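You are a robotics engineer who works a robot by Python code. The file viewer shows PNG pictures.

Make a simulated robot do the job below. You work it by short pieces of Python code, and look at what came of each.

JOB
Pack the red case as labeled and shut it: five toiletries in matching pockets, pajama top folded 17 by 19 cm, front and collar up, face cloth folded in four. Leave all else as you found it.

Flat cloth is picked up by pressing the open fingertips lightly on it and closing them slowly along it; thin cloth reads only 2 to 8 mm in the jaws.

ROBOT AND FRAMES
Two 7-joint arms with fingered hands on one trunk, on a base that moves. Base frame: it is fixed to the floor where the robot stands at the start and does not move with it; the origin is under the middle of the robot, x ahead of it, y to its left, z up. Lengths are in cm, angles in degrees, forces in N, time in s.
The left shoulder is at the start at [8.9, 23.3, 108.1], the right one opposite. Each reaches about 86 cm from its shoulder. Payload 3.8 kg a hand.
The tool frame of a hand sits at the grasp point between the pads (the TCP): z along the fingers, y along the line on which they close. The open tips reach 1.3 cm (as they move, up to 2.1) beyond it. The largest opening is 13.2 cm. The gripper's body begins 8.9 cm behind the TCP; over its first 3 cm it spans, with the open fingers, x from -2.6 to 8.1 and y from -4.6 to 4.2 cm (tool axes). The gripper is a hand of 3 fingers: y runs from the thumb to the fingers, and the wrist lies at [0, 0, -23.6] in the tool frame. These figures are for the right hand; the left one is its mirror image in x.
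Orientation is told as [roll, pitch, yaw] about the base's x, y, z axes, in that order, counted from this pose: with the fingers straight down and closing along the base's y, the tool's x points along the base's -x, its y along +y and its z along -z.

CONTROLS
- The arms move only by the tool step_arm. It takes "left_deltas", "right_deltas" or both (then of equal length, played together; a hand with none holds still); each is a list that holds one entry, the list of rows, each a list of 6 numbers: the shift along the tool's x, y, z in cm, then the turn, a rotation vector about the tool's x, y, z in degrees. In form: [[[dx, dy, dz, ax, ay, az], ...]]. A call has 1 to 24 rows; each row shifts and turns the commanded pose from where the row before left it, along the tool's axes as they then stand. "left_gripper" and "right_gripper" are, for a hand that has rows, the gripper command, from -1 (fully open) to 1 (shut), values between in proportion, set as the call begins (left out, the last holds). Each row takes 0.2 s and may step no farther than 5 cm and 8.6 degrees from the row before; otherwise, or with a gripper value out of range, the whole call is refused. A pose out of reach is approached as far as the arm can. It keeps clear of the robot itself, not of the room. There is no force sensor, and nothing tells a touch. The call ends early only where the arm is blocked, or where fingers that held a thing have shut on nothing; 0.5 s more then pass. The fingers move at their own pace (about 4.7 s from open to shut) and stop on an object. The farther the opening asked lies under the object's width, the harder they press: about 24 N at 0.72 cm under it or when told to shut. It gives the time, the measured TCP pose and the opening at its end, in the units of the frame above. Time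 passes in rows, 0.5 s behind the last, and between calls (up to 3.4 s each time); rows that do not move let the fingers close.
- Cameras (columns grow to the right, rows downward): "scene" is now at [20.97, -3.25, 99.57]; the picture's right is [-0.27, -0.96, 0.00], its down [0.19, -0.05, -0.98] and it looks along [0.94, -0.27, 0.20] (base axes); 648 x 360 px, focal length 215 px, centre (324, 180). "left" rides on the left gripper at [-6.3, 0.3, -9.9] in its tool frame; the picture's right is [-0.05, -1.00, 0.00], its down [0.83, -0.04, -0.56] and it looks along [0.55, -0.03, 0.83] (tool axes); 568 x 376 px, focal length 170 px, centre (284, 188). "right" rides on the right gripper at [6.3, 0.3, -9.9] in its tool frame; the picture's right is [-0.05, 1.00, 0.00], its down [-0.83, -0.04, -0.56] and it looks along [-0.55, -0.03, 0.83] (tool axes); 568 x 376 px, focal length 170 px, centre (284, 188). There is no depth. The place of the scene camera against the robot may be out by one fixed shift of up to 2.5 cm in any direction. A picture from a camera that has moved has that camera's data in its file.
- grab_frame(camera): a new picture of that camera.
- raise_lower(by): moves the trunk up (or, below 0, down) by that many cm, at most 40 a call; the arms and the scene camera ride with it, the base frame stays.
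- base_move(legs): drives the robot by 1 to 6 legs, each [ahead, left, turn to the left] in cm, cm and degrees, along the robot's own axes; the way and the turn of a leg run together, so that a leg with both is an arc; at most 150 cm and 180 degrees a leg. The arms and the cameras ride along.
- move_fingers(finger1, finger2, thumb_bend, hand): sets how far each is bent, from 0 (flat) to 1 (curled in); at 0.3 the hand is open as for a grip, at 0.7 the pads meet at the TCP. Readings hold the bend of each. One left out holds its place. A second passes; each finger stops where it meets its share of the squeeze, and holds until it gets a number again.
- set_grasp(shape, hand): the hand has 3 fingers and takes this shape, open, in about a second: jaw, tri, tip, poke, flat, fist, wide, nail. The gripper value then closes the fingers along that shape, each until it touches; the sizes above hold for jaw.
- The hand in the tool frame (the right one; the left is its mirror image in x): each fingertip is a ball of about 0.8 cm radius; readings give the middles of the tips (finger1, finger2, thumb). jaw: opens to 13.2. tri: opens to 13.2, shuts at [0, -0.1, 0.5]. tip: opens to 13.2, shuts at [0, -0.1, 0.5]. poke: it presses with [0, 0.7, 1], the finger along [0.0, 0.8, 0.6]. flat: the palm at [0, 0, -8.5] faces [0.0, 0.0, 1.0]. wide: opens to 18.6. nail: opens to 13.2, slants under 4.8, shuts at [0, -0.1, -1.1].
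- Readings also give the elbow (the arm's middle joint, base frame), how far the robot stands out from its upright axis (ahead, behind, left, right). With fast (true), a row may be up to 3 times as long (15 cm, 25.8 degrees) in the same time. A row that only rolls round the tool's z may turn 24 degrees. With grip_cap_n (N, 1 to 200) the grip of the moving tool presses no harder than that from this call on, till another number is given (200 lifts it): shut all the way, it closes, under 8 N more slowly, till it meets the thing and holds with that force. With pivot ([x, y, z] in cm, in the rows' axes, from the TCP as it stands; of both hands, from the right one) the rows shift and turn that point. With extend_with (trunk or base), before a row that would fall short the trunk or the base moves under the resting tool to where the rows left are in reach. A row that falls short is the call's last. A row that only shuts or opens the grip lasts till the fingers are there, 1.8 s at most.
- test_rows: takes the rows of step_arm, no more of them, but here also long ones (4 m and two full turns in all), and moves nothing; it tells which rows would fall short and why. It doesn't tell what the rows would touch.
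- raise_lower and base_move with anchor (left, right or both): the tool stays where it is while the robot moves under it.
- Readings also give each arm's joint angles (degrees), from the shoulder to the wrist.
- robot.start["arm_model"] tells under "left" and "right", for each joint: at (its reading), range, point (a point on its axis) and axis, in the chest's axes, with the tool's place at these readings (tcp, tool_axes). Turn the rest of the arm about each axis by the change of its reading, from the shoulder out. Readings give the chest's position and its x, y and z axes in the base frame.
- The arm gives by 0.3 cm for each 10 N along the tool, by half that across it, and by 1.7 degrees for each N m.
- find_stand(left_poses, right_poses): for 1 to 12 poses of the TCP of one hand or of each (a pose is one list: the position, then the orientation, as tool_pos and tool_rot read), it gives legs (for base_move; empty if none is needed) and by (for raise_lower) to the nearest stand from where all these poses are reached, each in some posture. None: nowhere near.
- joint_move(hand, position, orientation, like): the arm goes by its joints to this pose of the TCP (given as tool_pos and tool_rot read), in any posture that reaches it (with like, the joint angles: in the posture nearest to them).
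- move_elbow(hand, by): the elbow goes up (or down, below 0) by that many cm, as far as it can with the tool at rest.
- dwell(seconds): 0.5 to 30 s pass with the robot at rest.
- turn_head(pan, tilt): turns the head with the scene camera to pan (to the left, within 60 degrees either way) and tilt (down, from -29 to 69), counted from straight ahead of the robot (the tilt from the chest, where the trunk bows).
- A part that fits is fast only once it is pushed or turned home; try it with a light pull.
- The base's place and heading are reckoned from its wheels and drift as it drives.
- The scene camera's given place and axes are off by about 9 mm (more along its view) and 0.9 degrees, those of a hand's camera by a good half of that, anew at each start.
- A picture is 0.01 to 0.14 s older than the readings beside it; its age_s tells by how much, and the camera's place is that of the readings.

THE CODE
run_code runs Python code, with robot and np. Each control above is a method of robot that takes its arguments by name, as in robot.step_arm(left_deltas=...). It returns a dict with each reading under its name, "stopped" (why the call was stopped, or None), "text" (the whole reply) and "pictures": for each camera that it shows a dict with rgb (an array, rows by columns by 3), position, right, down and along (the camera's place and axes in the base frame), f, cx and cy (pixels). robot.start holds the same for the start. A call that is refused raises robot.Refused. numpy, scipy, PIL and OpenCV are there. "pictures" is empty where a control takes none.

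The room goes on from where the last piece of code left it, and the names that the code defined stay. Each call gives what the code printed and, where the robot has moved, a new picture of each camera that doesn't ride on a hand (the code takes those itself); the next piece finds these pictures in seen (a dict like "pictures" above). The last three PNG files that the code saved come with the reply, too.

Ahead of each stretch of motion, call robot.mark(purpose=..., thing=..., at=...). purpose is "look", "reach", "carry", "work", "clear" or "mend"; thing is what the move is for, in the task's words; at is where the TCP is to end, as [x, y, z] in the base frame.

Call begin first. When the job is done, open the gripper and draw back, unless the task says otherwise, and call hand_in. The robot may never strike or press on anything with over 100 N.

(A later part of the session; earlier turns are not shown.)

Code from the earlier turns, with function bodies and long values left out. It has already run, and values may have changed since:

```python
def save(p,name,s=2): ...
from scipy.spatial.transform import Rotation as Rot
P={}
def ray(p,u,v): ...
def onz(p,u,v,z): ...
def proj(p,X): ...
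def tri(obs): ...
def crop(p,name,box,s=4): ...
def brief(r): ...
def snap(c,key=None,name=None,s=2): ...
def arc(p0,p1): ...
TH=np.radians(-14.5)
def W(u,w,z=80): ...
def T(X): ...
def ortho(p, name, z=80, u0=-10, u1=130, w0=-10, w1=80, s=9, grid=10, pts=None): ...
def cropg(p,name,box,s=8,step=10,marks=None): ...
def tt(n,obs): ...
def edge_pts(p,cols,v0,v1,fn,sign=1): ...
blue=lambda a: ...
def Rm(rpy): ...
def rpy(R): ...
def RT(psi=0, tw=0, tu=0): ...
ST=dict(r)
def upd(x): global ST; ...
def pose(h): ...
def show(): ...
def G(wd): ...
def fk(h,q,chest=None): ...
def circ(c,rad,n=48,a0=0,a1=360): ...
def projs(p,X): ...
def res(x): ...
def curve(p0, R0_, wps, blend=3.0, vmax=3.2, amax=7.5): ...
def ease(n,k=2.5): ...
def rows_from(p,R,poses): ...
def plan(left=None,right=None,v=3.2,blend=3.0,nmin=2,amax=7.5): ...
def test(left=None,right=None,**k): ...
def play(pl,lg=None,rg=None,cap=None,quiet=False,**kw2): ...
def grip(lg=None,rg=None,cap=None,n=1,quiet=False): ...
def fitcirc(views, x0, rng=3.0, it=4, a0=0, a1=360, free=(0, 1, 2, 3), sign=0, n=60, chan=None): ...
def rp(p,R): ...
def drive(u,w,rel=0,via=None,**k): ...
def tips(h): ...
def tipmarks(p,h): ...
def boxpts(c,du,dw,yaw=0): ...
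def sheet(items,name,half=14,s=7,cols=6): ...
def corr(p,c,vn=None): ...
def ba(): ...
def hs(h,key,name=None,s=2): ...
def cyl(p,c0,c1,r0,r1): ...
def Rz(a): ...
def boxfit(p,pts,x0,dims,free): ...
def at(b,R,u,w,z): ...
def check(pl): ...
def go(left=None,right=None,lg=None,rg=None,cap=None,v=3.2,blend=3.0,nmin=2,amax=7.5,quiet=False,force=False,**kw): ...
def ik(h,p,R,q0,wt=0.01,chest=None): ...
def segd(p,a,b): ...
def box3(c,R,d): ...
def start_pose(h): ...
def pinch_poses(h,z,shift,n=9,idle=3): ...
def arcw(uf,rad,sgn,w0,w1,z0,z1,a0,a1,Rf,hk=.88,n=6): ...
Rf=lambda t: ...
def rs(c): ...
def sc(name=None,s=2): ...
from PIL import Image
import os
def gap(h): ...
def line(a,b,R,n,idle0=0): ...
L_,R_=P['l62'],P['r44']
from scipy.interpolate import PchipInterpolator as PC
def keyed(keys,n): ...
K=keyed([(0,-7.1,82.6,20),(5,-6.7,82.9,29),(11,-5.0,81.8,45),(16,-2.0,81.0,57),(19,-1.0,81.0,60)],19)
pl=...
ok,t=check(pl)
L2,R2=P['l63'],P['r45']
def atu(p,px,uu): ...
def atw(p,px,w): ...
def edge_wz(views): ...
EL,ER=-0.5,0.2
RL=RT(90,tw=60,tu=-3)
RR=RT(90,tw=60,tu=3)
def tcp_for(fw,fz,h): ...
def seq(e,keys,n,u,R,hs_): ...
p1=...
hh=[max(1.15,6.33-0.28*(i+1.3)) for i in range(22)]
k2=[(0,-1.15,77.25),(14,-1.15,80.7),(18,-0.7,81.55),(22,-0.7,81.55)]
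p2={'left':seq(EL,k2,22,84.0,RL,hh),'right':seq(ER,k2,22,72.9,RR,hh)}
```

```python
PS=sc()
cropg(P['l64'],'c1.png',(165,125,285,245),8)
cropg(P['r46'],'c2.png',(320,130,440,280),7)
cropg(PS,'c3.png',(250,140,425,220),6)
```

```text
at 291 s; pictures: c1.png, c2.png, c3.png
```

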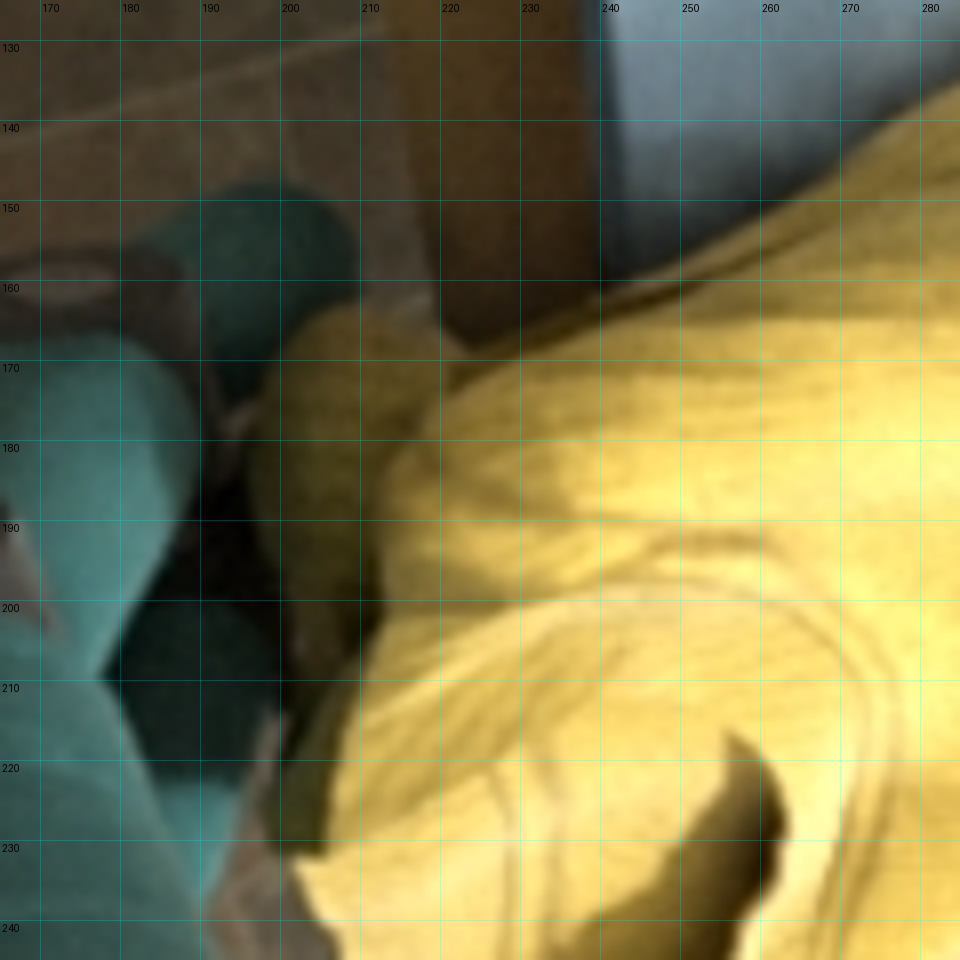

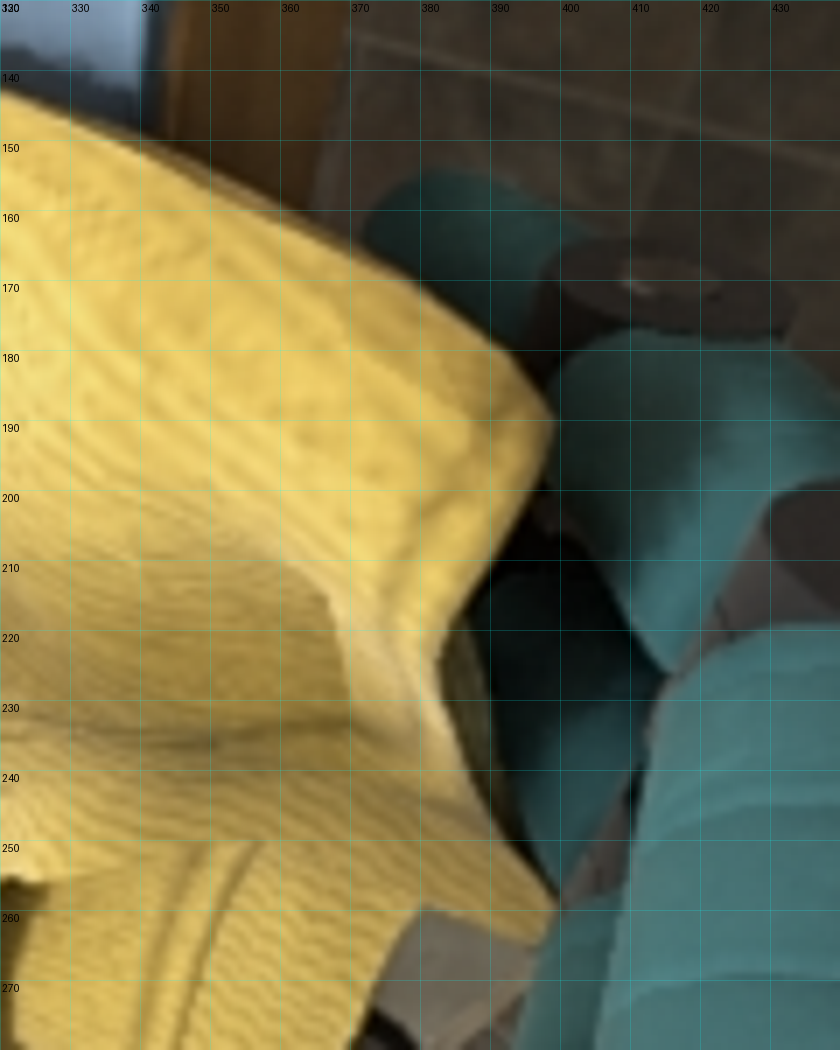

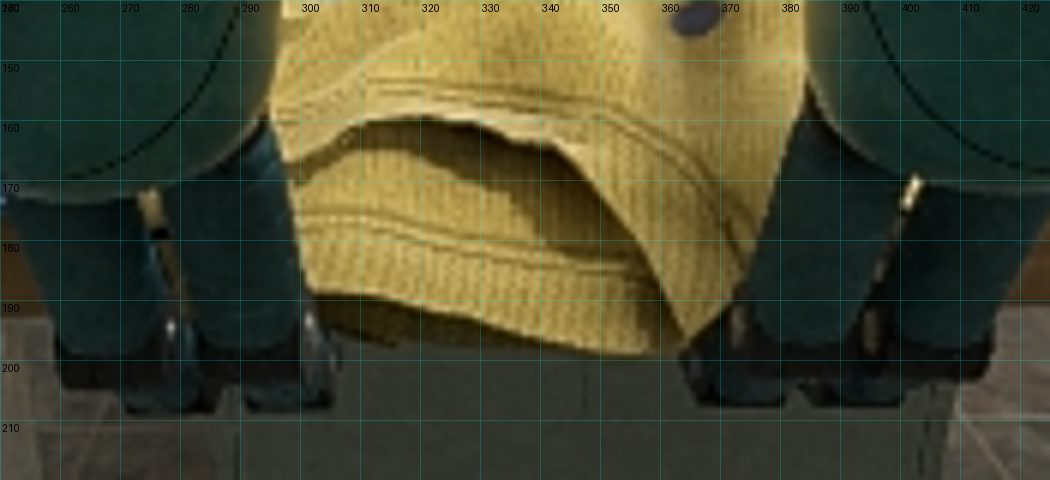

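```python
robot.mark(purpose='reach',thing='pajama top',at=W(83.8,-1.1,82.8).tolist())
du=W(1,0,0)-W(0,0,0)
p2['left']=[(p-du*0.25*min(1,(i+1)/6),R) for i,(p,R) in enumerate(p2['left'])]
play(p2,lg=0,rg=0,cap=22)
print(gap('left'),gap('right'))
l=hs('left','l65','l_a.png'); r=hs('right','r47','r_a.png'); PS=sc('s_a.png')
```

```text
left rows 22 err(uwz) [ 0.01 -0.01  0.  ]
right rows 22 err(uwz) [-0.01 -0.06 -0.05]
left [83.76 -1.09 82.81] rot -59.9 2.5 psi 88.4 grip 0.0 tips z [0.62, 0.65, 0.5] q [121.8, 37.6, -112.2, 135.0, -157.6, 99.2, 136.3] elb [106.62  -8.68 110.61]
right [72.89 -0.43 82.76] rot -59.9 -2.3 psi 91.2 grip 0.0 tips z [0.61, 0.68, 0.54] q [120.9, 42.0, -113.3, 136.7, -159.7, 98.5, 135.4] elb [ 49.92  -8.67 110.7 ]
base [ 79.11 -49.93] 0.5 chest [ 79.24 -45.22 106.78] [-36.9, 11.3] t 296.0 stopped None
[1.92 1.97] [1.83 1.95]
at 298 s; pictures: scene, l_a.png, r_a.png, s_a.png
```

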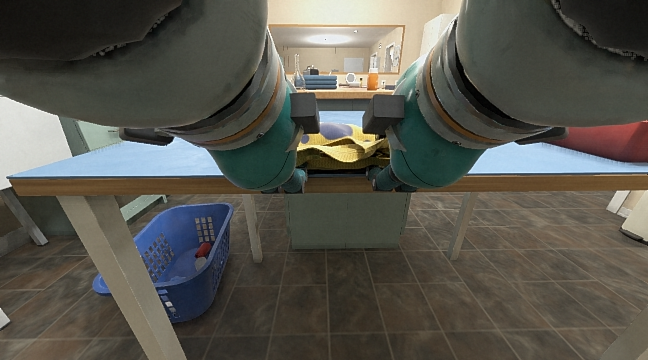

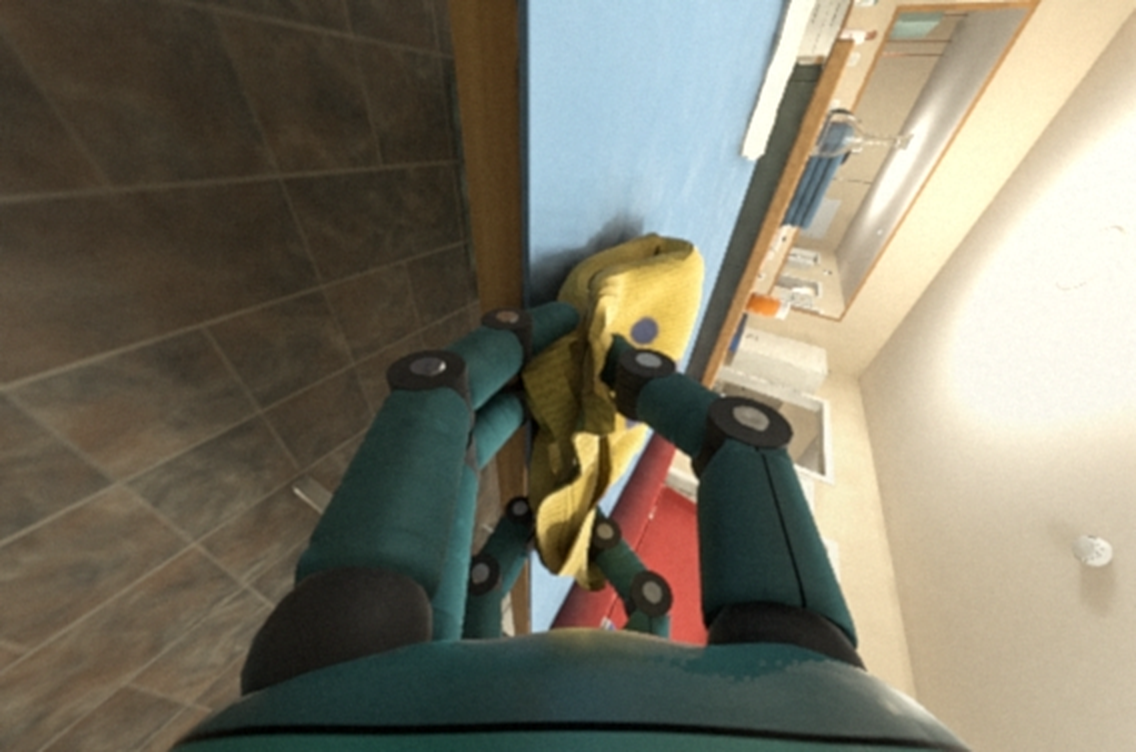

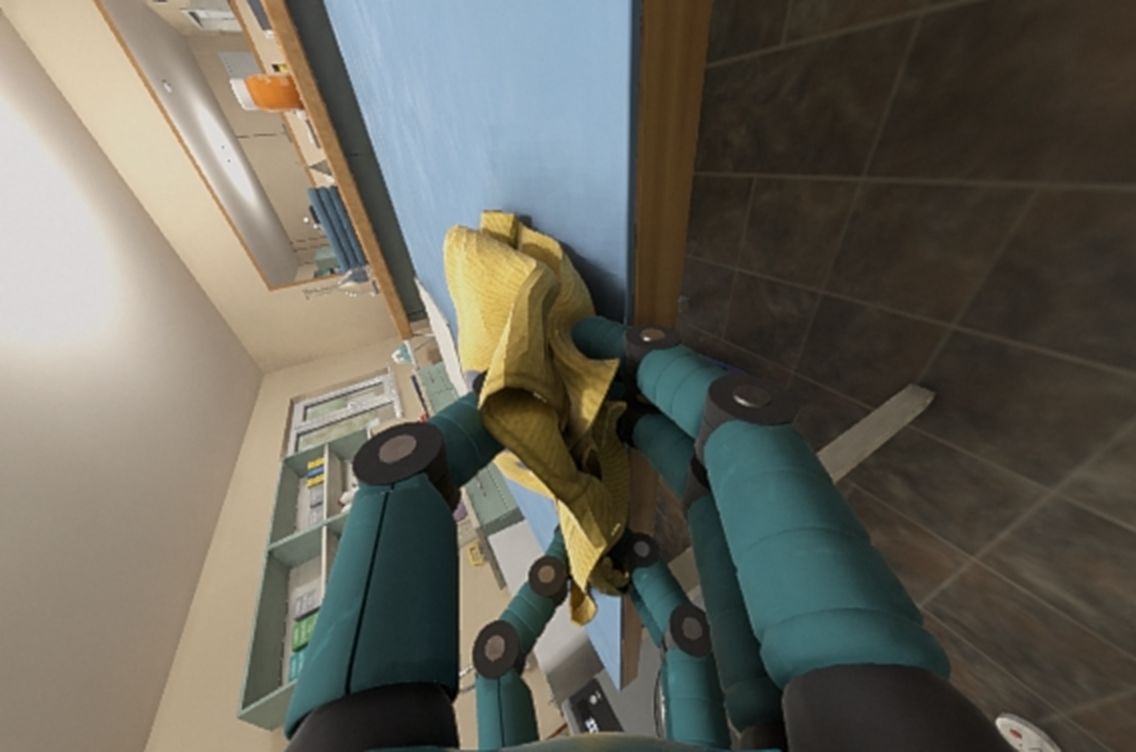

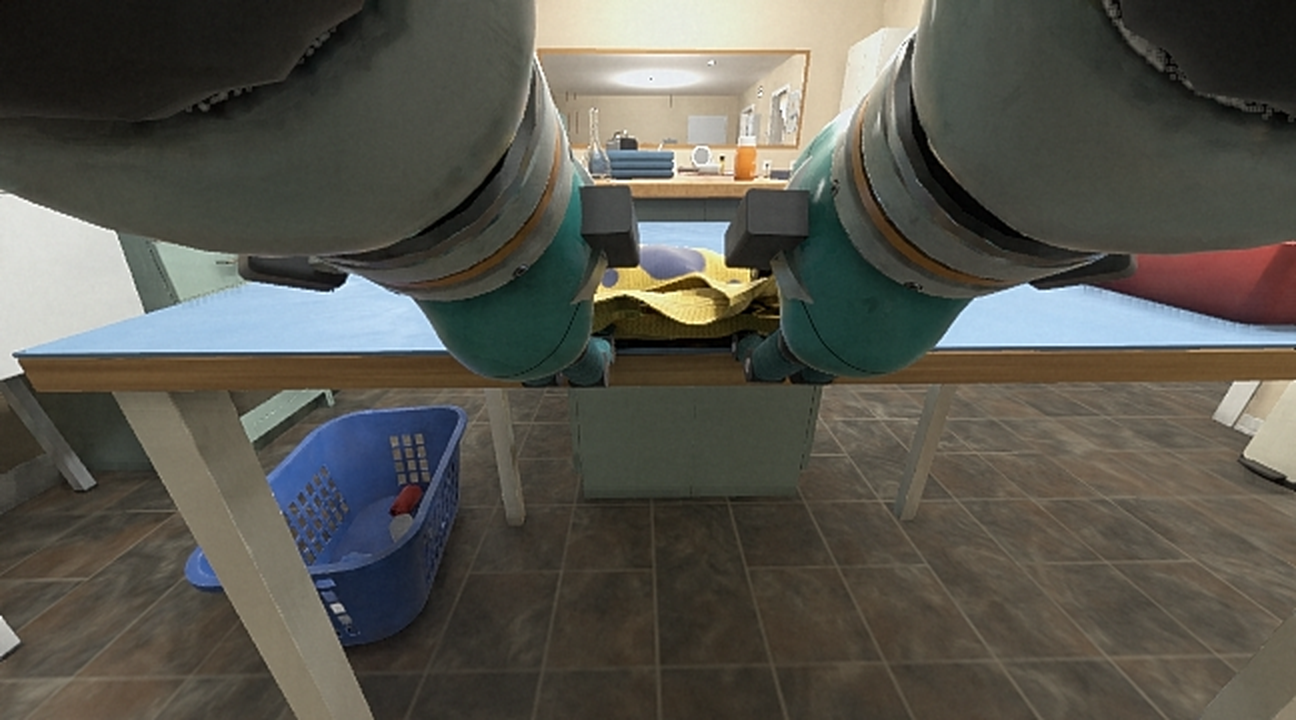

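```python
def pair_pose(cu,cw,cz,yaw,tilt,half=5.43,dw=0.33,tu=3):
    a=np.radians(yaw); d=np.array([np.cos(a),-np.sin(a)])*half
    Y=Rot.from_euler('z',yaw,degrees=True).as_matrix()
    return {'left':(W(cu+d[0],cw+d[1]-dw,cz),Y@RT(90,tw=tilt,tu=-tu)),'right':(W(cu-d[0],cw-d[1]+dw,cz),Y@RT(90,tw=tilt,tu=tu))}
def pair_plan(keys,n,**k):
    ps=[pair_pose(*x,**k) for x in keyed(keys,n)]; return {h:[p[h] for p in ps] for h in ['left','right']}
def virt(c,base):
    # pose c=(u,w,z,yaw,tilt) seen from base (u,w,rel) -> same robot-frame pose at the present base
    b0=ST['robot x, y, heading']; t0=T(np.array([b0[0],b0[1],0])); r0=b0[2]-(np.degrees(TH)-90)
    a=np.radians(base[2]); rel=np.array(c[:2])-np.array(base[:2])
    ah=rel@[np.sin(a),np.cos(a)]; lf=rel@[np.cos(a),-np.sin(a)]
    a=np.radians(r0); q=t0[:2]+ah*np.array([np.sin(a),np.cos(a)])+lf*np.array([np.cos(a),-np.sin(a)])
    return (q[0],q[1],c[2],c[3]-base[2]+r0,c[4])
B=(54,-25.5,-22)
c0=(78.33,-0.76,82.8,0,60)
cs=[virt(c,B) for c in [(28,45,104,0,44),(22.3,50,97,0,50),(22.3,44,91,0,40),(22.3,38.3,85.3,0,25),(22.3,36,95,0,25)]]
print(np.round(cs,1))
keys=[(0,)+c0,(4,78.4,6.5,94.5,0,50),(8,)+cs[0],(12,)+cs[1],(16,)+cs[2],(20,)+cs[3],(24,)+cs[4]]
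print(check(pair_plan(keys,24)))
print(ST['stands out'])
```

```text
[[ 82.1  25.2 104.   22.5  44. ]
 [ 78.7  32.   97.   22.5  50. ]
 [ 76.4  26.4  91.   22.5  40. ]
 [ 74.2  21.1  85.3  22.5  25. ]
 [ 73.4  19.   95.   22.5  25. ]]
(True, 'every row is in reach')
[51.0, 28.0, 35.0, 37.0]
at 302 s; pictures: scene
```

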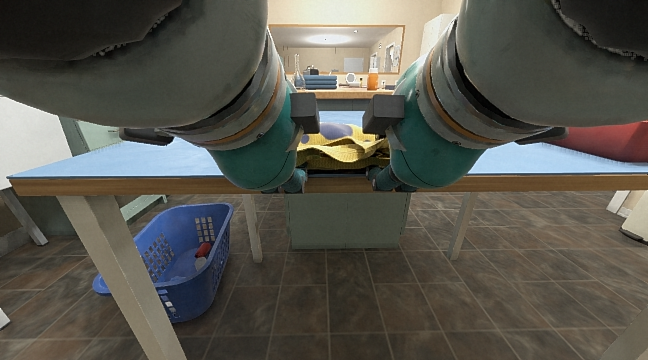

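```python
robot.mark(purpose='carry',thing='pajama top',at=W(27.7,38.3,85.3).tolist())
keys=[(0,)+c0,(2,78.33,-0.5,84.0,0,59.5),(6,78.33,1.7,89.3,0,56),(10,78.35,6.5,94.8,1,51),(14,78.8,12,99,6,47),(19,80.8,20.5,103,16,44.5),(23,82,24.8,103.9,22,44),(24,)+cs[0]]
pl=pair_plan(keys,24); ok,t=check(pl); print(ok,t)
if ok:
    play(pl,cap=22)
    print(gap('left'),gap('right'))
    l=hs('left','l66','l_a.png'); r=hs('right','r48','r_a.png'); PS=sc('s_a.png')
```

```text
True every row is in reach
left rows 24 err(uwz) [-0.08 -0.05  0.13]
right rows 24 err(uwz) [ 0.03 -0.06  0.09]
left [ 87.    22.7  104.13] rot -44.5 2.9 psi 111.2 grip 0.0 tips z [0.77, 0.65, 0.35] q [139.5, 40.5, -95.6, 72.1, -106.7, 77.7, 86.0] elb [105.41 -11.34 121.19]
right [ 77.08  27.51 104.09] rot -44.2 -2.9 psi 113.8 grip 0.0 tips z [0.61, 0.68, 0.5] q [133.2, 44.4, -90.7, 61.0, -84.9, 51.1, 27.4] elb [ 50.77 -10.23 118.49]
base [ 79.11 -49.94] 0.5 chest [ 79.24 -45.21 106.73] [-36.9, 11.3] t 308.0 stopped None
[1.82 1.9 ] [1.78 1.9 ]
at 309 s; pictures: scene, l_a.png, r_a.png, s_a.png
```

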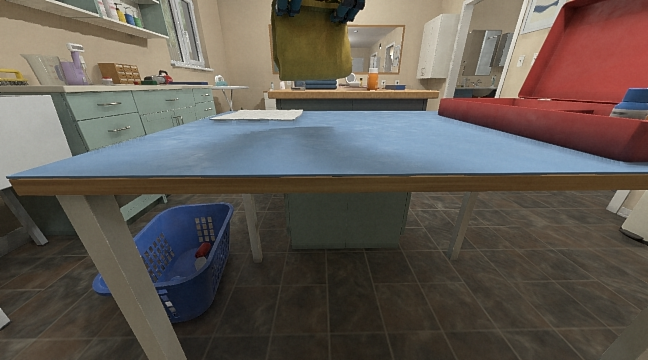

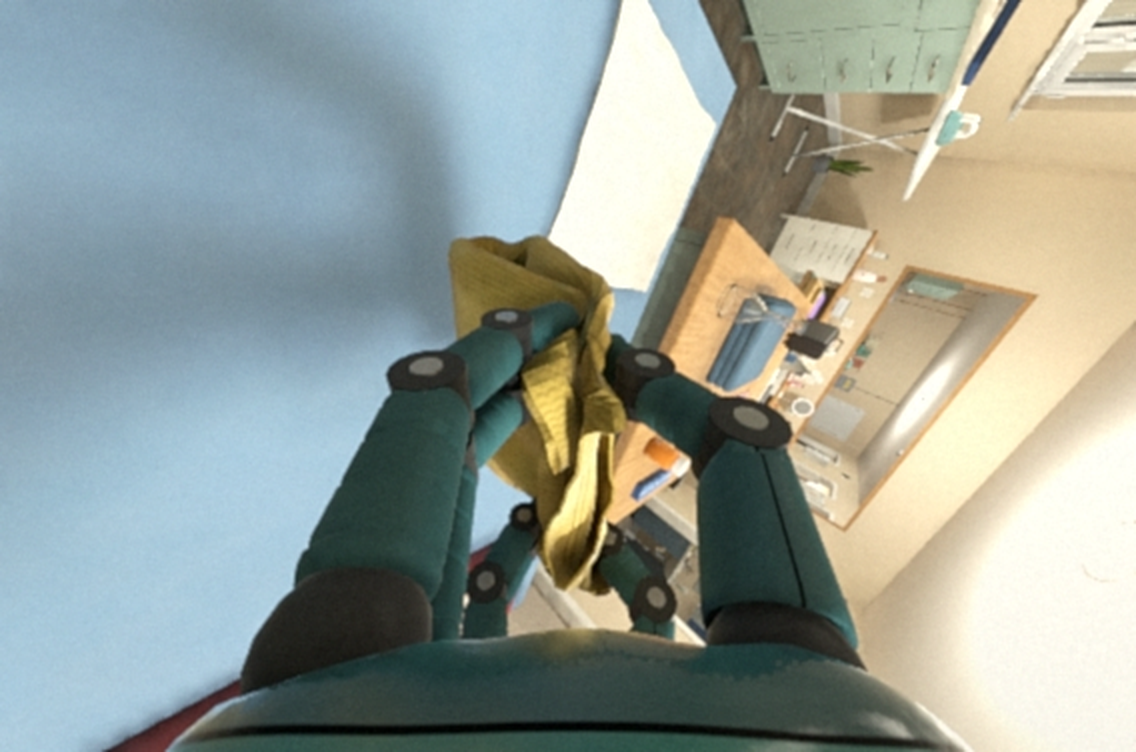

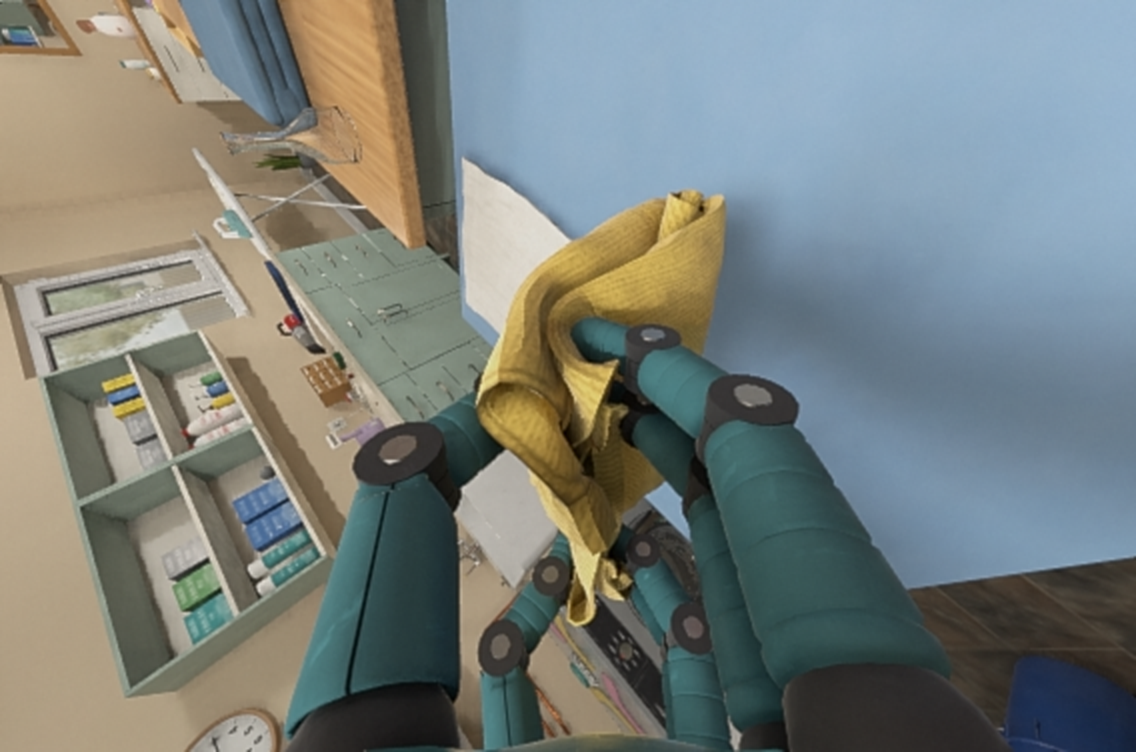

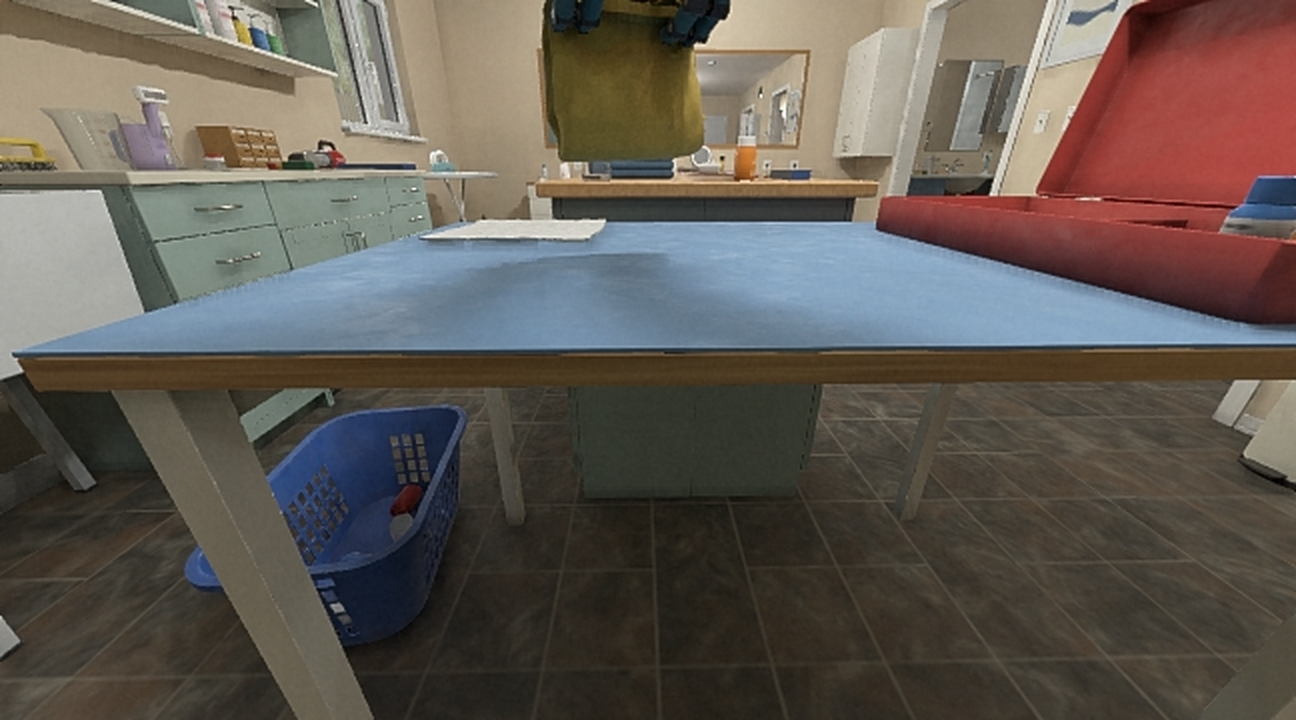

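```python
print('bottom',atw(PS,(320,79),27))
x=drive(54,-25.5,-22)
print(gap('left'),gap('right'))
l=hs('left','l67','l_a.png'); r=hs('right','r49','r_a.png'); PS=sc('s_a.png')
```

```text
bottom [81.1 27.  92.3]
left [ 32.12  44.86 104.02] rot -44.3 2.7 psi 87.8 grip 0.0 tips z [0.77, 0.65, 0.35] q [139.4, 40.3, -95.6, 71.9, -106.6, 77.9, 85.8] elb [ 62.54  21.01 121.18]
right [ 21.06  45.33 104.06] rot -44.2 -2.9 psi 90.3 grip 0.0 tips z [0.61, 0.68, 0.5] q [133.2, 44.3, -90.7, 60.9, -85.0, 51.0, 27.4] elb [ 12.11   0.16 118.51]
base [ 53.96 -24.82] -23.0 chest [ 52.09 -20.48 106.72] [-36.8, 11.3] t 312.1 stopped None
[1.82 1.9 ] [1.78 1.9 ]
at 314 s; pictures: scene, l_a.png, r_a.png, s_a.png
```

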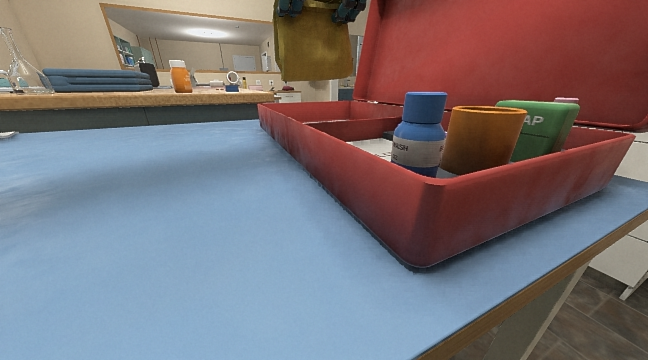

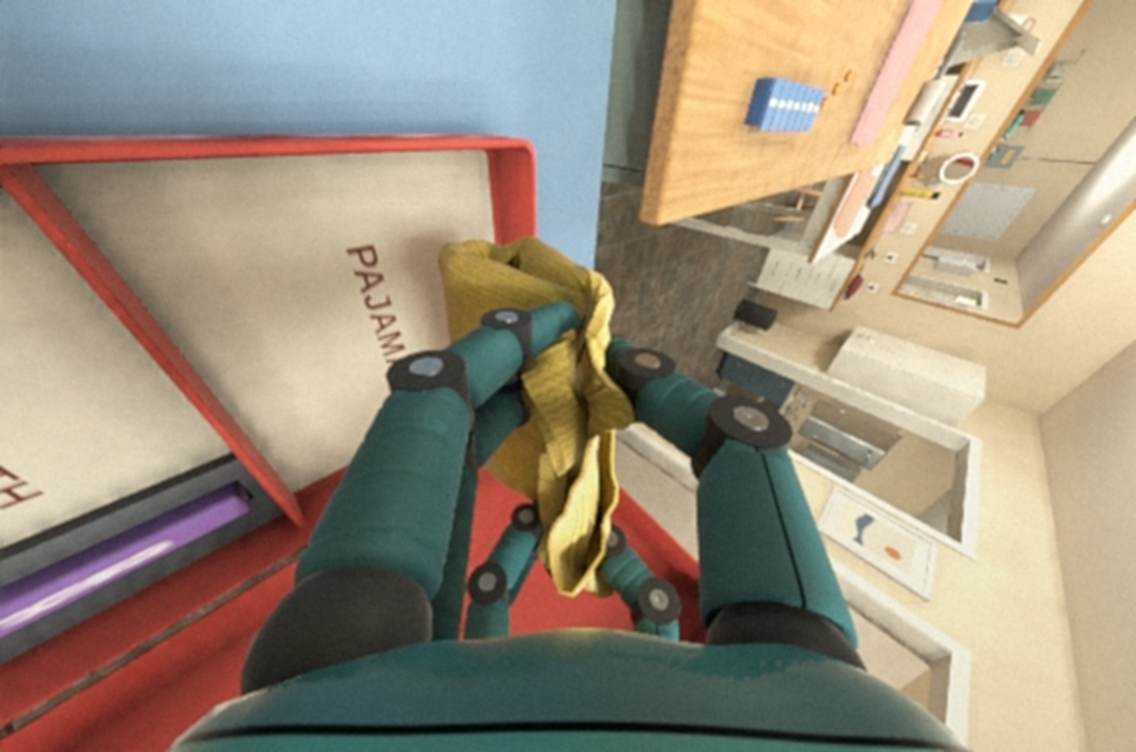

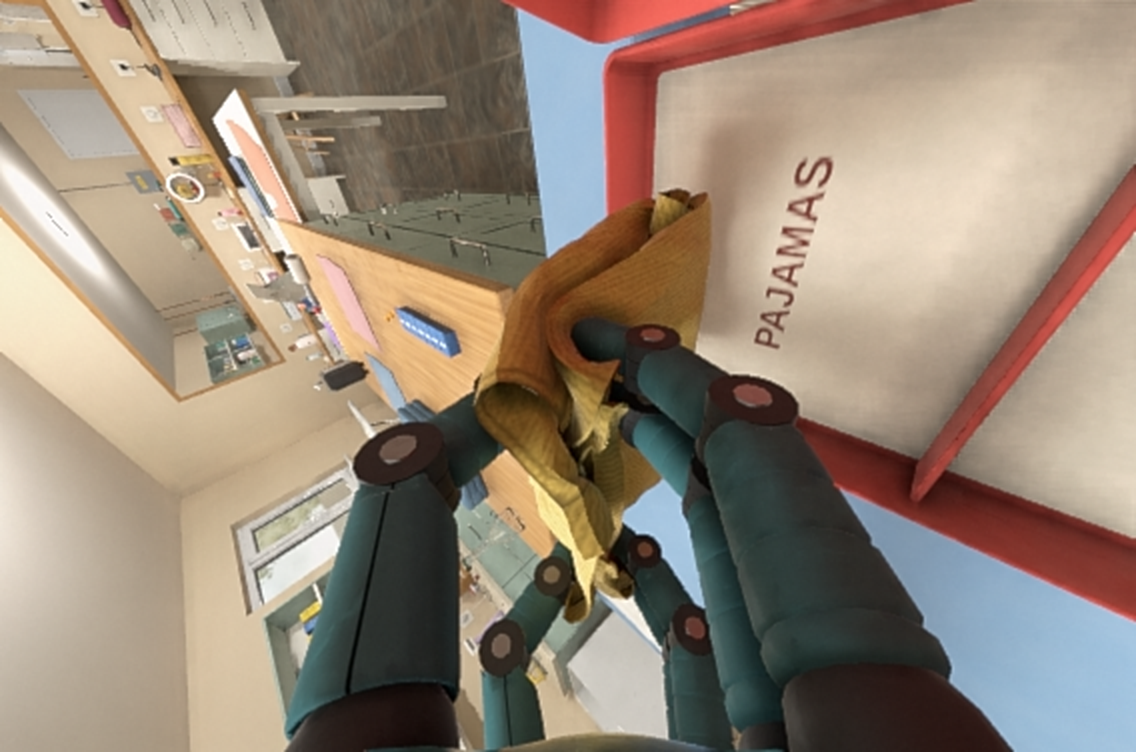

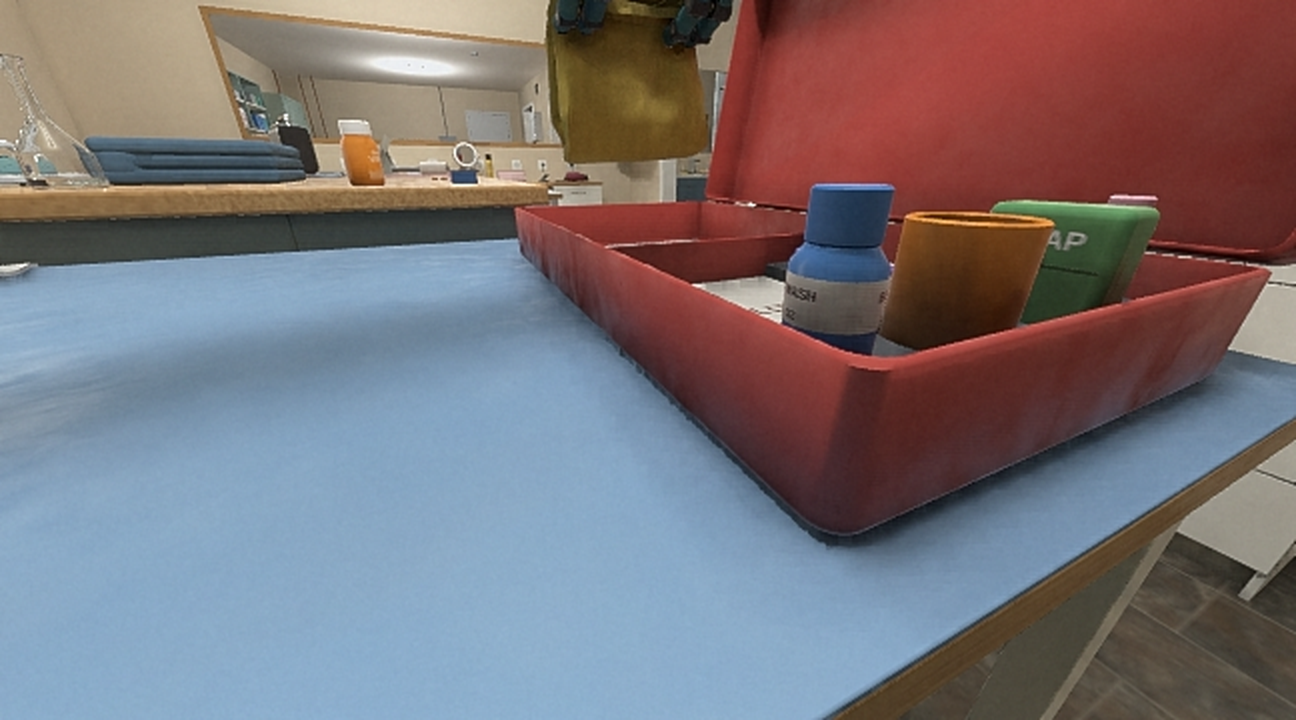

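```python
L_,R_=P['l67'],P['r49']
def two(n1,n2,out):
    a=Image.open(n1);b=Image.open(n2);c=Image.new('RGB',(a.width+b.width,max(a.height,b.height)));c.paste(a,(0,0));c.paste(b,(a.width,0));c.save(out); os.remove(n1); os.remove(n2)
ortho(L_,'o1.png',z=81.1,u0=2,u1=42,w0=24,w1=62,s=17,grid=2); ortho(R_,'o2.png',z=81.1,u0=2,u1=42,w0=24,w1=62,s=17,grid=2); two('o1.png','o2.png','o3.png')
ortho(L_,'o1.png',z=85.5,u0=2,u1=42,w0=24,w1=62,s=17,grid=2); ortho(R_,'o2.png',z=85.5,u0=2,u1=42,w0=24,w1=62,s=17,grid=2); two('o1.png','o2.png','o4.png')
tt('bottom left',[(L_,222,123),(PS,284,81)])
tt('bottom right',[(R_,354,98),(PS,352,76)])
tt('div/front wall',[(L_,2,85),(R_,458,250),(PS,303,123)])
```

```text
bottom left [33.04 46.4  91.72] [1.0, 0.5]
bottom right [17.08 46.58 93.27] [3.9, 1.3]
div/front wall [35.49 32.3  85.55] [15.3, 8.6, 10.5]
at 314 s; pictures: o3.png, o4.png
```

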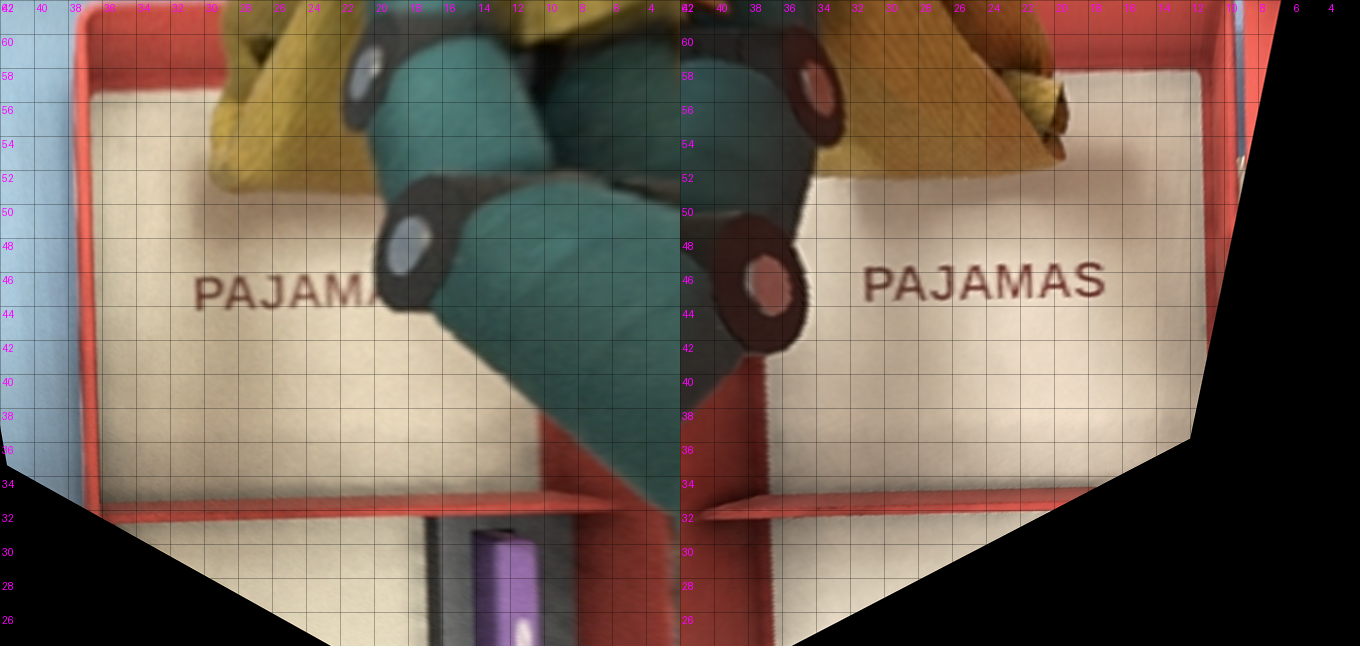

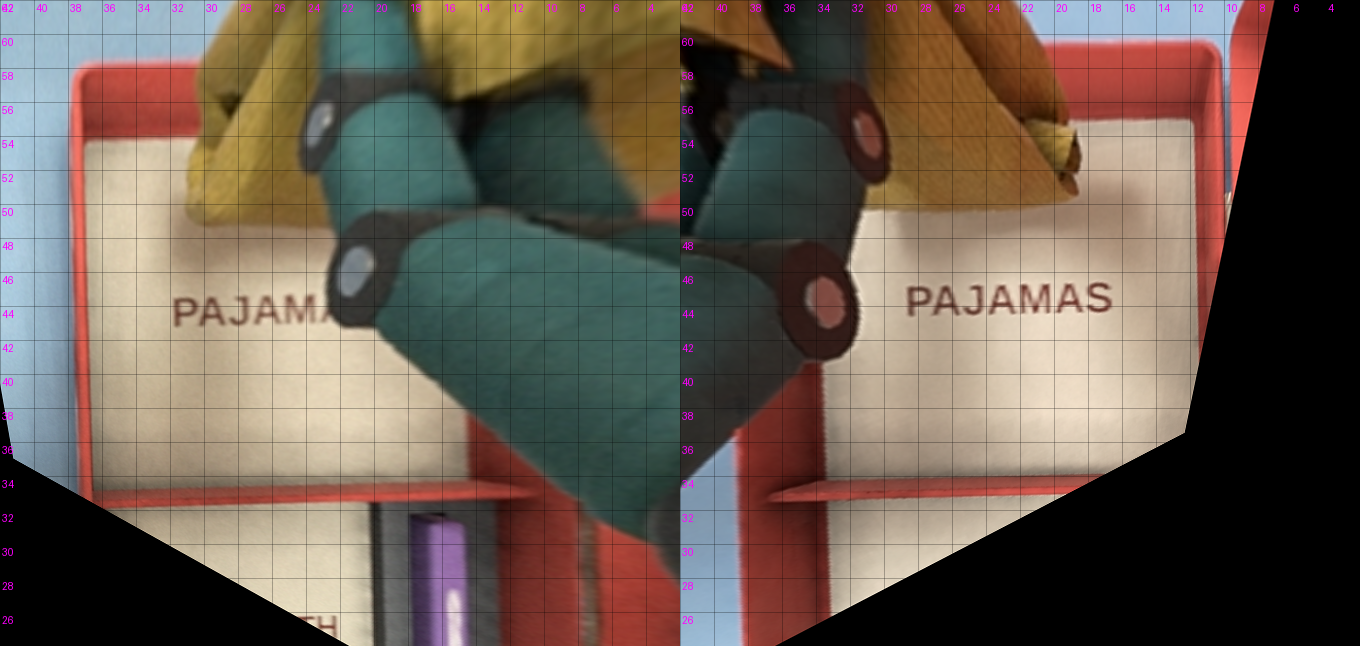

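```python
print('far rim',atw(PS,(353,99),58.8),atw(PS,(370,0),58.8))
print('case near corners',T(onz(PS,440,183,85.6)),T(onz(PS,635,134,85.6)),'far',T(onz(PS,257,103,85.6)))
print(T(onz(PS,415,272,80.55)))
def elbow_geo(h,p,R,el=12):
    c=np.array(ST['chest position']); 
    b=ST['robot x, y, heading']; Y=Rz(b[2]); S=np.array([b[0],b[1],0])+Y@np.array([8.9,23.3*(1 if h=='left' else -1),108.1])
    Wr=p-R[:,2]*23.6; d=np.linalg.norm(Wr-S); a,f=LA,LF
    x=(a*a-f*f+d*d)/(2*d); r=np.sqrt(max(0,a*a-x*x)); e=(Wr-S)/d
    n=np.cross([0,0,1],e)*(1 if h=='left' else -1); n/=np.linalg.norm(n); up=np.cross(e,n)*(1 if h=='left' else -1)
    return T(S+e*x+r*(n*np.cos(np.radians(el))+up*np.sin(np.radians(el)))),T(Wr),round(d,1)
b=ST['robot x, y, heading']; S=np.array([b[0],b[1],0])+Rz(b[2])@np.array([8.9,-23.3,108.1]); p,R=pose('right')
LA=np.linalg.norm(np.array(ST['right_elbow'])-S); LF=np.linalg.norm(p-R[:,2]*23.6-np.array(ST['right_elbow'])); print(LA,LF,T(S))
print('now',elbow_geo('right',p,R,18))
for c in [(24.6,52,95,1.5,48),(24.6,46.5,90.5,1.5,42),(24.6,41.8,84.6,1.5,35),(25,36,90,1.5,28),(30,36,96,1.5,15)]:
    print(c,elbow_geo('right',*pair_pose(*c)['right']),elbow_geo('right',*pair_pose(*c,tu=-4)['right']))
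```

```text
far rim [ 8.87 58.8  87.5 ] [  5.54  58.8  112.35]
case near corners [34.61  5.03 85.6 ] [-2.53  7.03 85.6 ] far [35.5  75.62 85.6 ]
[36.27  4.01 80.55]
32.64577250827094 29.915301736780773 [ 29.04 -25.73 108.1 ]
now (array([ 12.21,   0.11, 118.81]), array([ 20.12,  28.88, 120.96]), np.float64(56.8))
(24.6, 52, 95, 1.5, 48) (array([ 18.51,   5.08, 110.48]), array([ 17.62,  34.98, 110.76]), np.float64(61.8)) (array([ 18.49,   5.05, 110.75]), array([ 20.17,  34.92, 110.74]), np.float64(61.4))
(24.6, 46.5, 90.5, 1.5, 42) (array([ 11.92,   1.96, 110.46]), array([ 17.63,  31.22, 108.01]), np.float64(58.1)) (array([ 12.6 ,   2.36, 110.58]), array([ 20.26,  31.16, 107.99]), np.float64(57.6))
(24.6, 41.8, 84.6, 1.5, 35) (array([  9.51,   0.41, 108.81]), array([ 17.66,  28.78, 103.9 ]), np.float64(55.8)) (array([ 10.3 ,   0.99, 108.9 ]), array([ 20.36,  28.71, 103.88]), np.float64(55.3))
(25, 36, 90, 1.5, 28) (array([  6.94,  -2.23, 113.08]), array([ 18.1 ,  25.43, 110.81]), np.float64(52.4)) (array([  7.81,  -1.45, 113.16]), array([ 20.86,  25.36, 110.78]), np.float64(51.8))
(30, 36, 96, 1.5, 15) (array([ 13.96,   2.06, 116.24]), array([ 23.19,  30.4 , 118.76]), np.float64(57.4)) (array([ 15.06,   2.61, 116.3 ]), array([ 26.04,  30.33, 118.74]), np.float64(57.1))
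at 314 s; pictures: none, as the robot has not moved
```

```python
x=drive(58,-24.8,-23,anchor='both')
l=hs('left','l68'); r=hs('right','r50')
L_,R_=P['l68'],P['r50']
ortho(L_,'o1.png',z=81.1,u0=2,u1=42,w0=24,w1=62,s=17,grid=2); ortho(R_,'o2.png',z=81.1,u0=2,u1=42,w0=24,w1=62,s=17,grid=2); two('o1.png','o2.png','o3.png')
def pair_pose(cu,cw,cz,yaw,tilt,lean=0,half=5.43,dw=0.33,tu=3):
    a=np.radians(yaw); d=np.array([np.cos(a),-np.sin(a)])*half
    Y=Rz(yaw)
    return {'left':(W(cu+d[0],cw+d[1]-dw,cz),Y@RT(90,tw=tilt,tu=-tu+lean)),'right':(W(cu-d[0],cw-d[1]+dw,cz),Y@RT(90,tw=tilt,tu=tu+lean))}
cn=(T(pose('left')[0])+T(pose('right')[0]))/2; print(cn)
for c in [(24.6,52,95,1.5,55,-6),(24.6,46.5,90.5,1.5,45,-6),(24.6,41.8,84.6,1.5,35,-6),(25,36,90,1.5,28,-6),(30,36,96,1.5,15,-6)]:
    print(c,elbow_geo('right',*pair_pose(*c)['right']),elbow_geo('left',*pair_pose(*c)['left']))
```

```text
left [ 32.23  44.82 104.03] rot -44.3 2.7 psi 87.9 grip 0.0 tips z [0.77, 0.65, 0.35] q [138.8, 32.0, -94.8, 60.3, -105.9, 77.7, 82.4] elb [ 62.23  19.77 120.1 ]
right [ 21.17  45.35 104.1 ] rot -44.2 -2.9 psi 90.3 grip 0.0 tips z [0.61, 0.68, 0.5] q [131.1, 46.5, -88.8, 57.5, -82.5, 51.4, 20.2] elb [ 14.87  -0.31 117.68]
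base [ 57.79 -24.53] -23.4 chest [ 56.23 -20.48 106.73] [-36.8, 11.3] t 316.9 stopped None
[ 26.7   45.09 104.06]
(24.6, 52, 95, 1.5, 55, -6) (array([ 17.87,   3.31, 110.08]), array([ 19.72,  33.13, 108.51]), np.float64(60.2)) (array([ 60.62,  21.77, 110.57]), array([ 32.67,  32.2 , 108.29]), np.float64(58.2))
(24.6, 46.5, 90.5, 1.5, 45, -6) (array([ 14.16,   1.06, 110.19]), array([ 19.85,  30.27, 107.16]), np.float64(57.4)) (array([ 61.81,  22.38, 110.34]), array([ 32.92,  29.33, 106.93]), np.float64(56.2))
(24.6, 41.8, 84.6, 1.5, 35, -6) (array([ 12.77,   0.1 , 108.77]), array([ 19.98,  28.72, 103.9 ]), np.float64(56.0)) (array([ 62.16,  22.61, 108.81]), array([ 33.14,  27.76, 103.66]), np.float64(55.2))
(25, 36, 90, 1.5, 28, -6) (array([ 10.21,  -2.64, 113.06]), array([ 20.47,  25.37, 110.81]), np.float64(52.5)) (array([ 63.46,  22.79, 112.93]), array([ 33.68,  24.41, 110.56]), np.float64(52.5))
(30, 36, 96, 1.5, 15, -6) (array([ 17.09,   1.78, 116.24]), array([ 25.63,  30.34, 118.76]), np.float64(57.4)) (array([ 68.2 ,  23.39, 117.04]), array([ 38.92,  29.35, 118.51]), np.float64(52.8))
at 318 s; pictures: scene, o3.png
```

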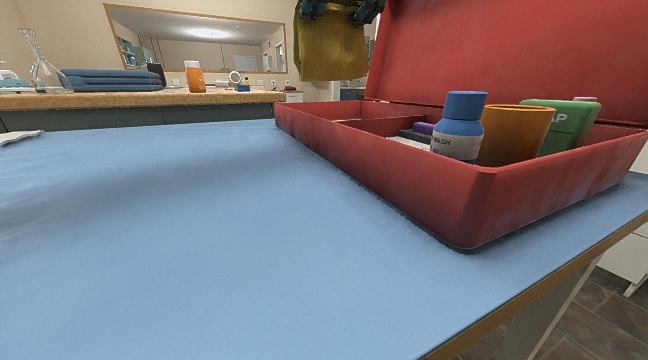

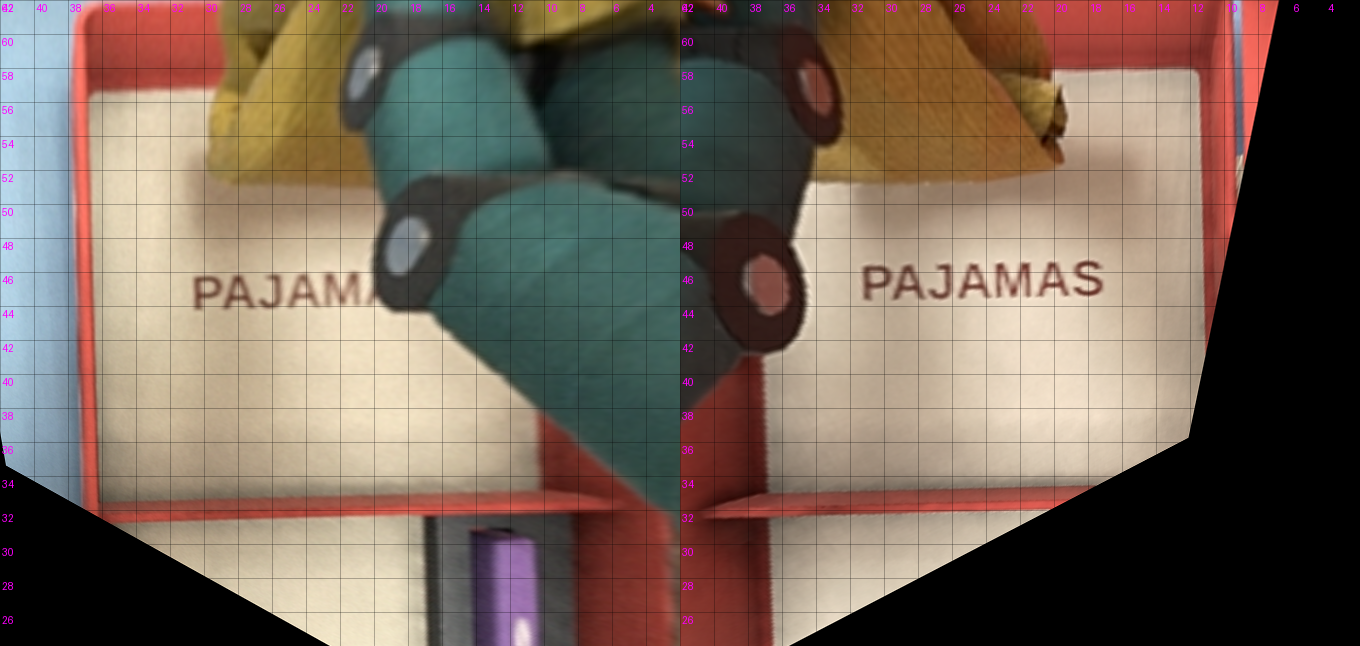

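```python
robot.mark(purpose='carry',thing='pajama top',at=W(30.1,41.4,84.8).tolist())
keys=[(0,26.7,45.09,104.06,-1.0,44.2,0),(2,26.4,45.9,103.6,-0.6,45.5,-0.7),(7,24.9,50.4,98.5,1.2,53,-5),(11,24.7,51.0,93.8,1.5,53,-6),(13,24.7,50.2,92.3,1.5,51,-6),(17,24.7,46.3,89.8,1.5,44,-6),(22,24.7,42.2,85.3,1.5,36,-6),(24,24.7,41.8,84.8,1.5,35,-6)]
pl=pair_plan(keys,24); ok,t=check(pl); print(ok,t)
if ok:
    play(pl,cap=22)
    print(gap('left'),gap('right'))
    l=hs('left','l69','l_a.png'); r=hs('right','r51','r_a.png'); PS=sc('s_a.png')
```

```text
True every row is in reach
left rows 24 err(uwz) [-0.04 -0.04  0.02]
right rows 24 err(uwz) [-0.06 -0.04 -0.05]
left [30.09 41.29 84.82] rot -35.2 8.4 psi 88.6 grip 0.0 tips z [0.77, 0.65, 0.35] q [123.7, 28.8, -96.8, 66.4, -111.3, 66.3, 98.2] elb [ 61.63  21.87 111.12]
right [19.22 42.23 84.75] rot -34.8 2.9 psi 90.8 grip 0.0 tips z [0.61, 0.68, 0.5] q [118.7, 45.3, -96.2, 64.2, -92.5, 44.4, 26.4] elb [ 13.39   0.25 110.6 ]
base [ 57.8  -24.53] -23.4 chest [ 56.23 -20.48 106.71] [-36.8, 11.3] t 323.7 stopped None
[1.82 1.9 ] [1.78 1.9 ]
at 326 s; pictures: scene, l_a.png, r_a.png, s_a.png
```

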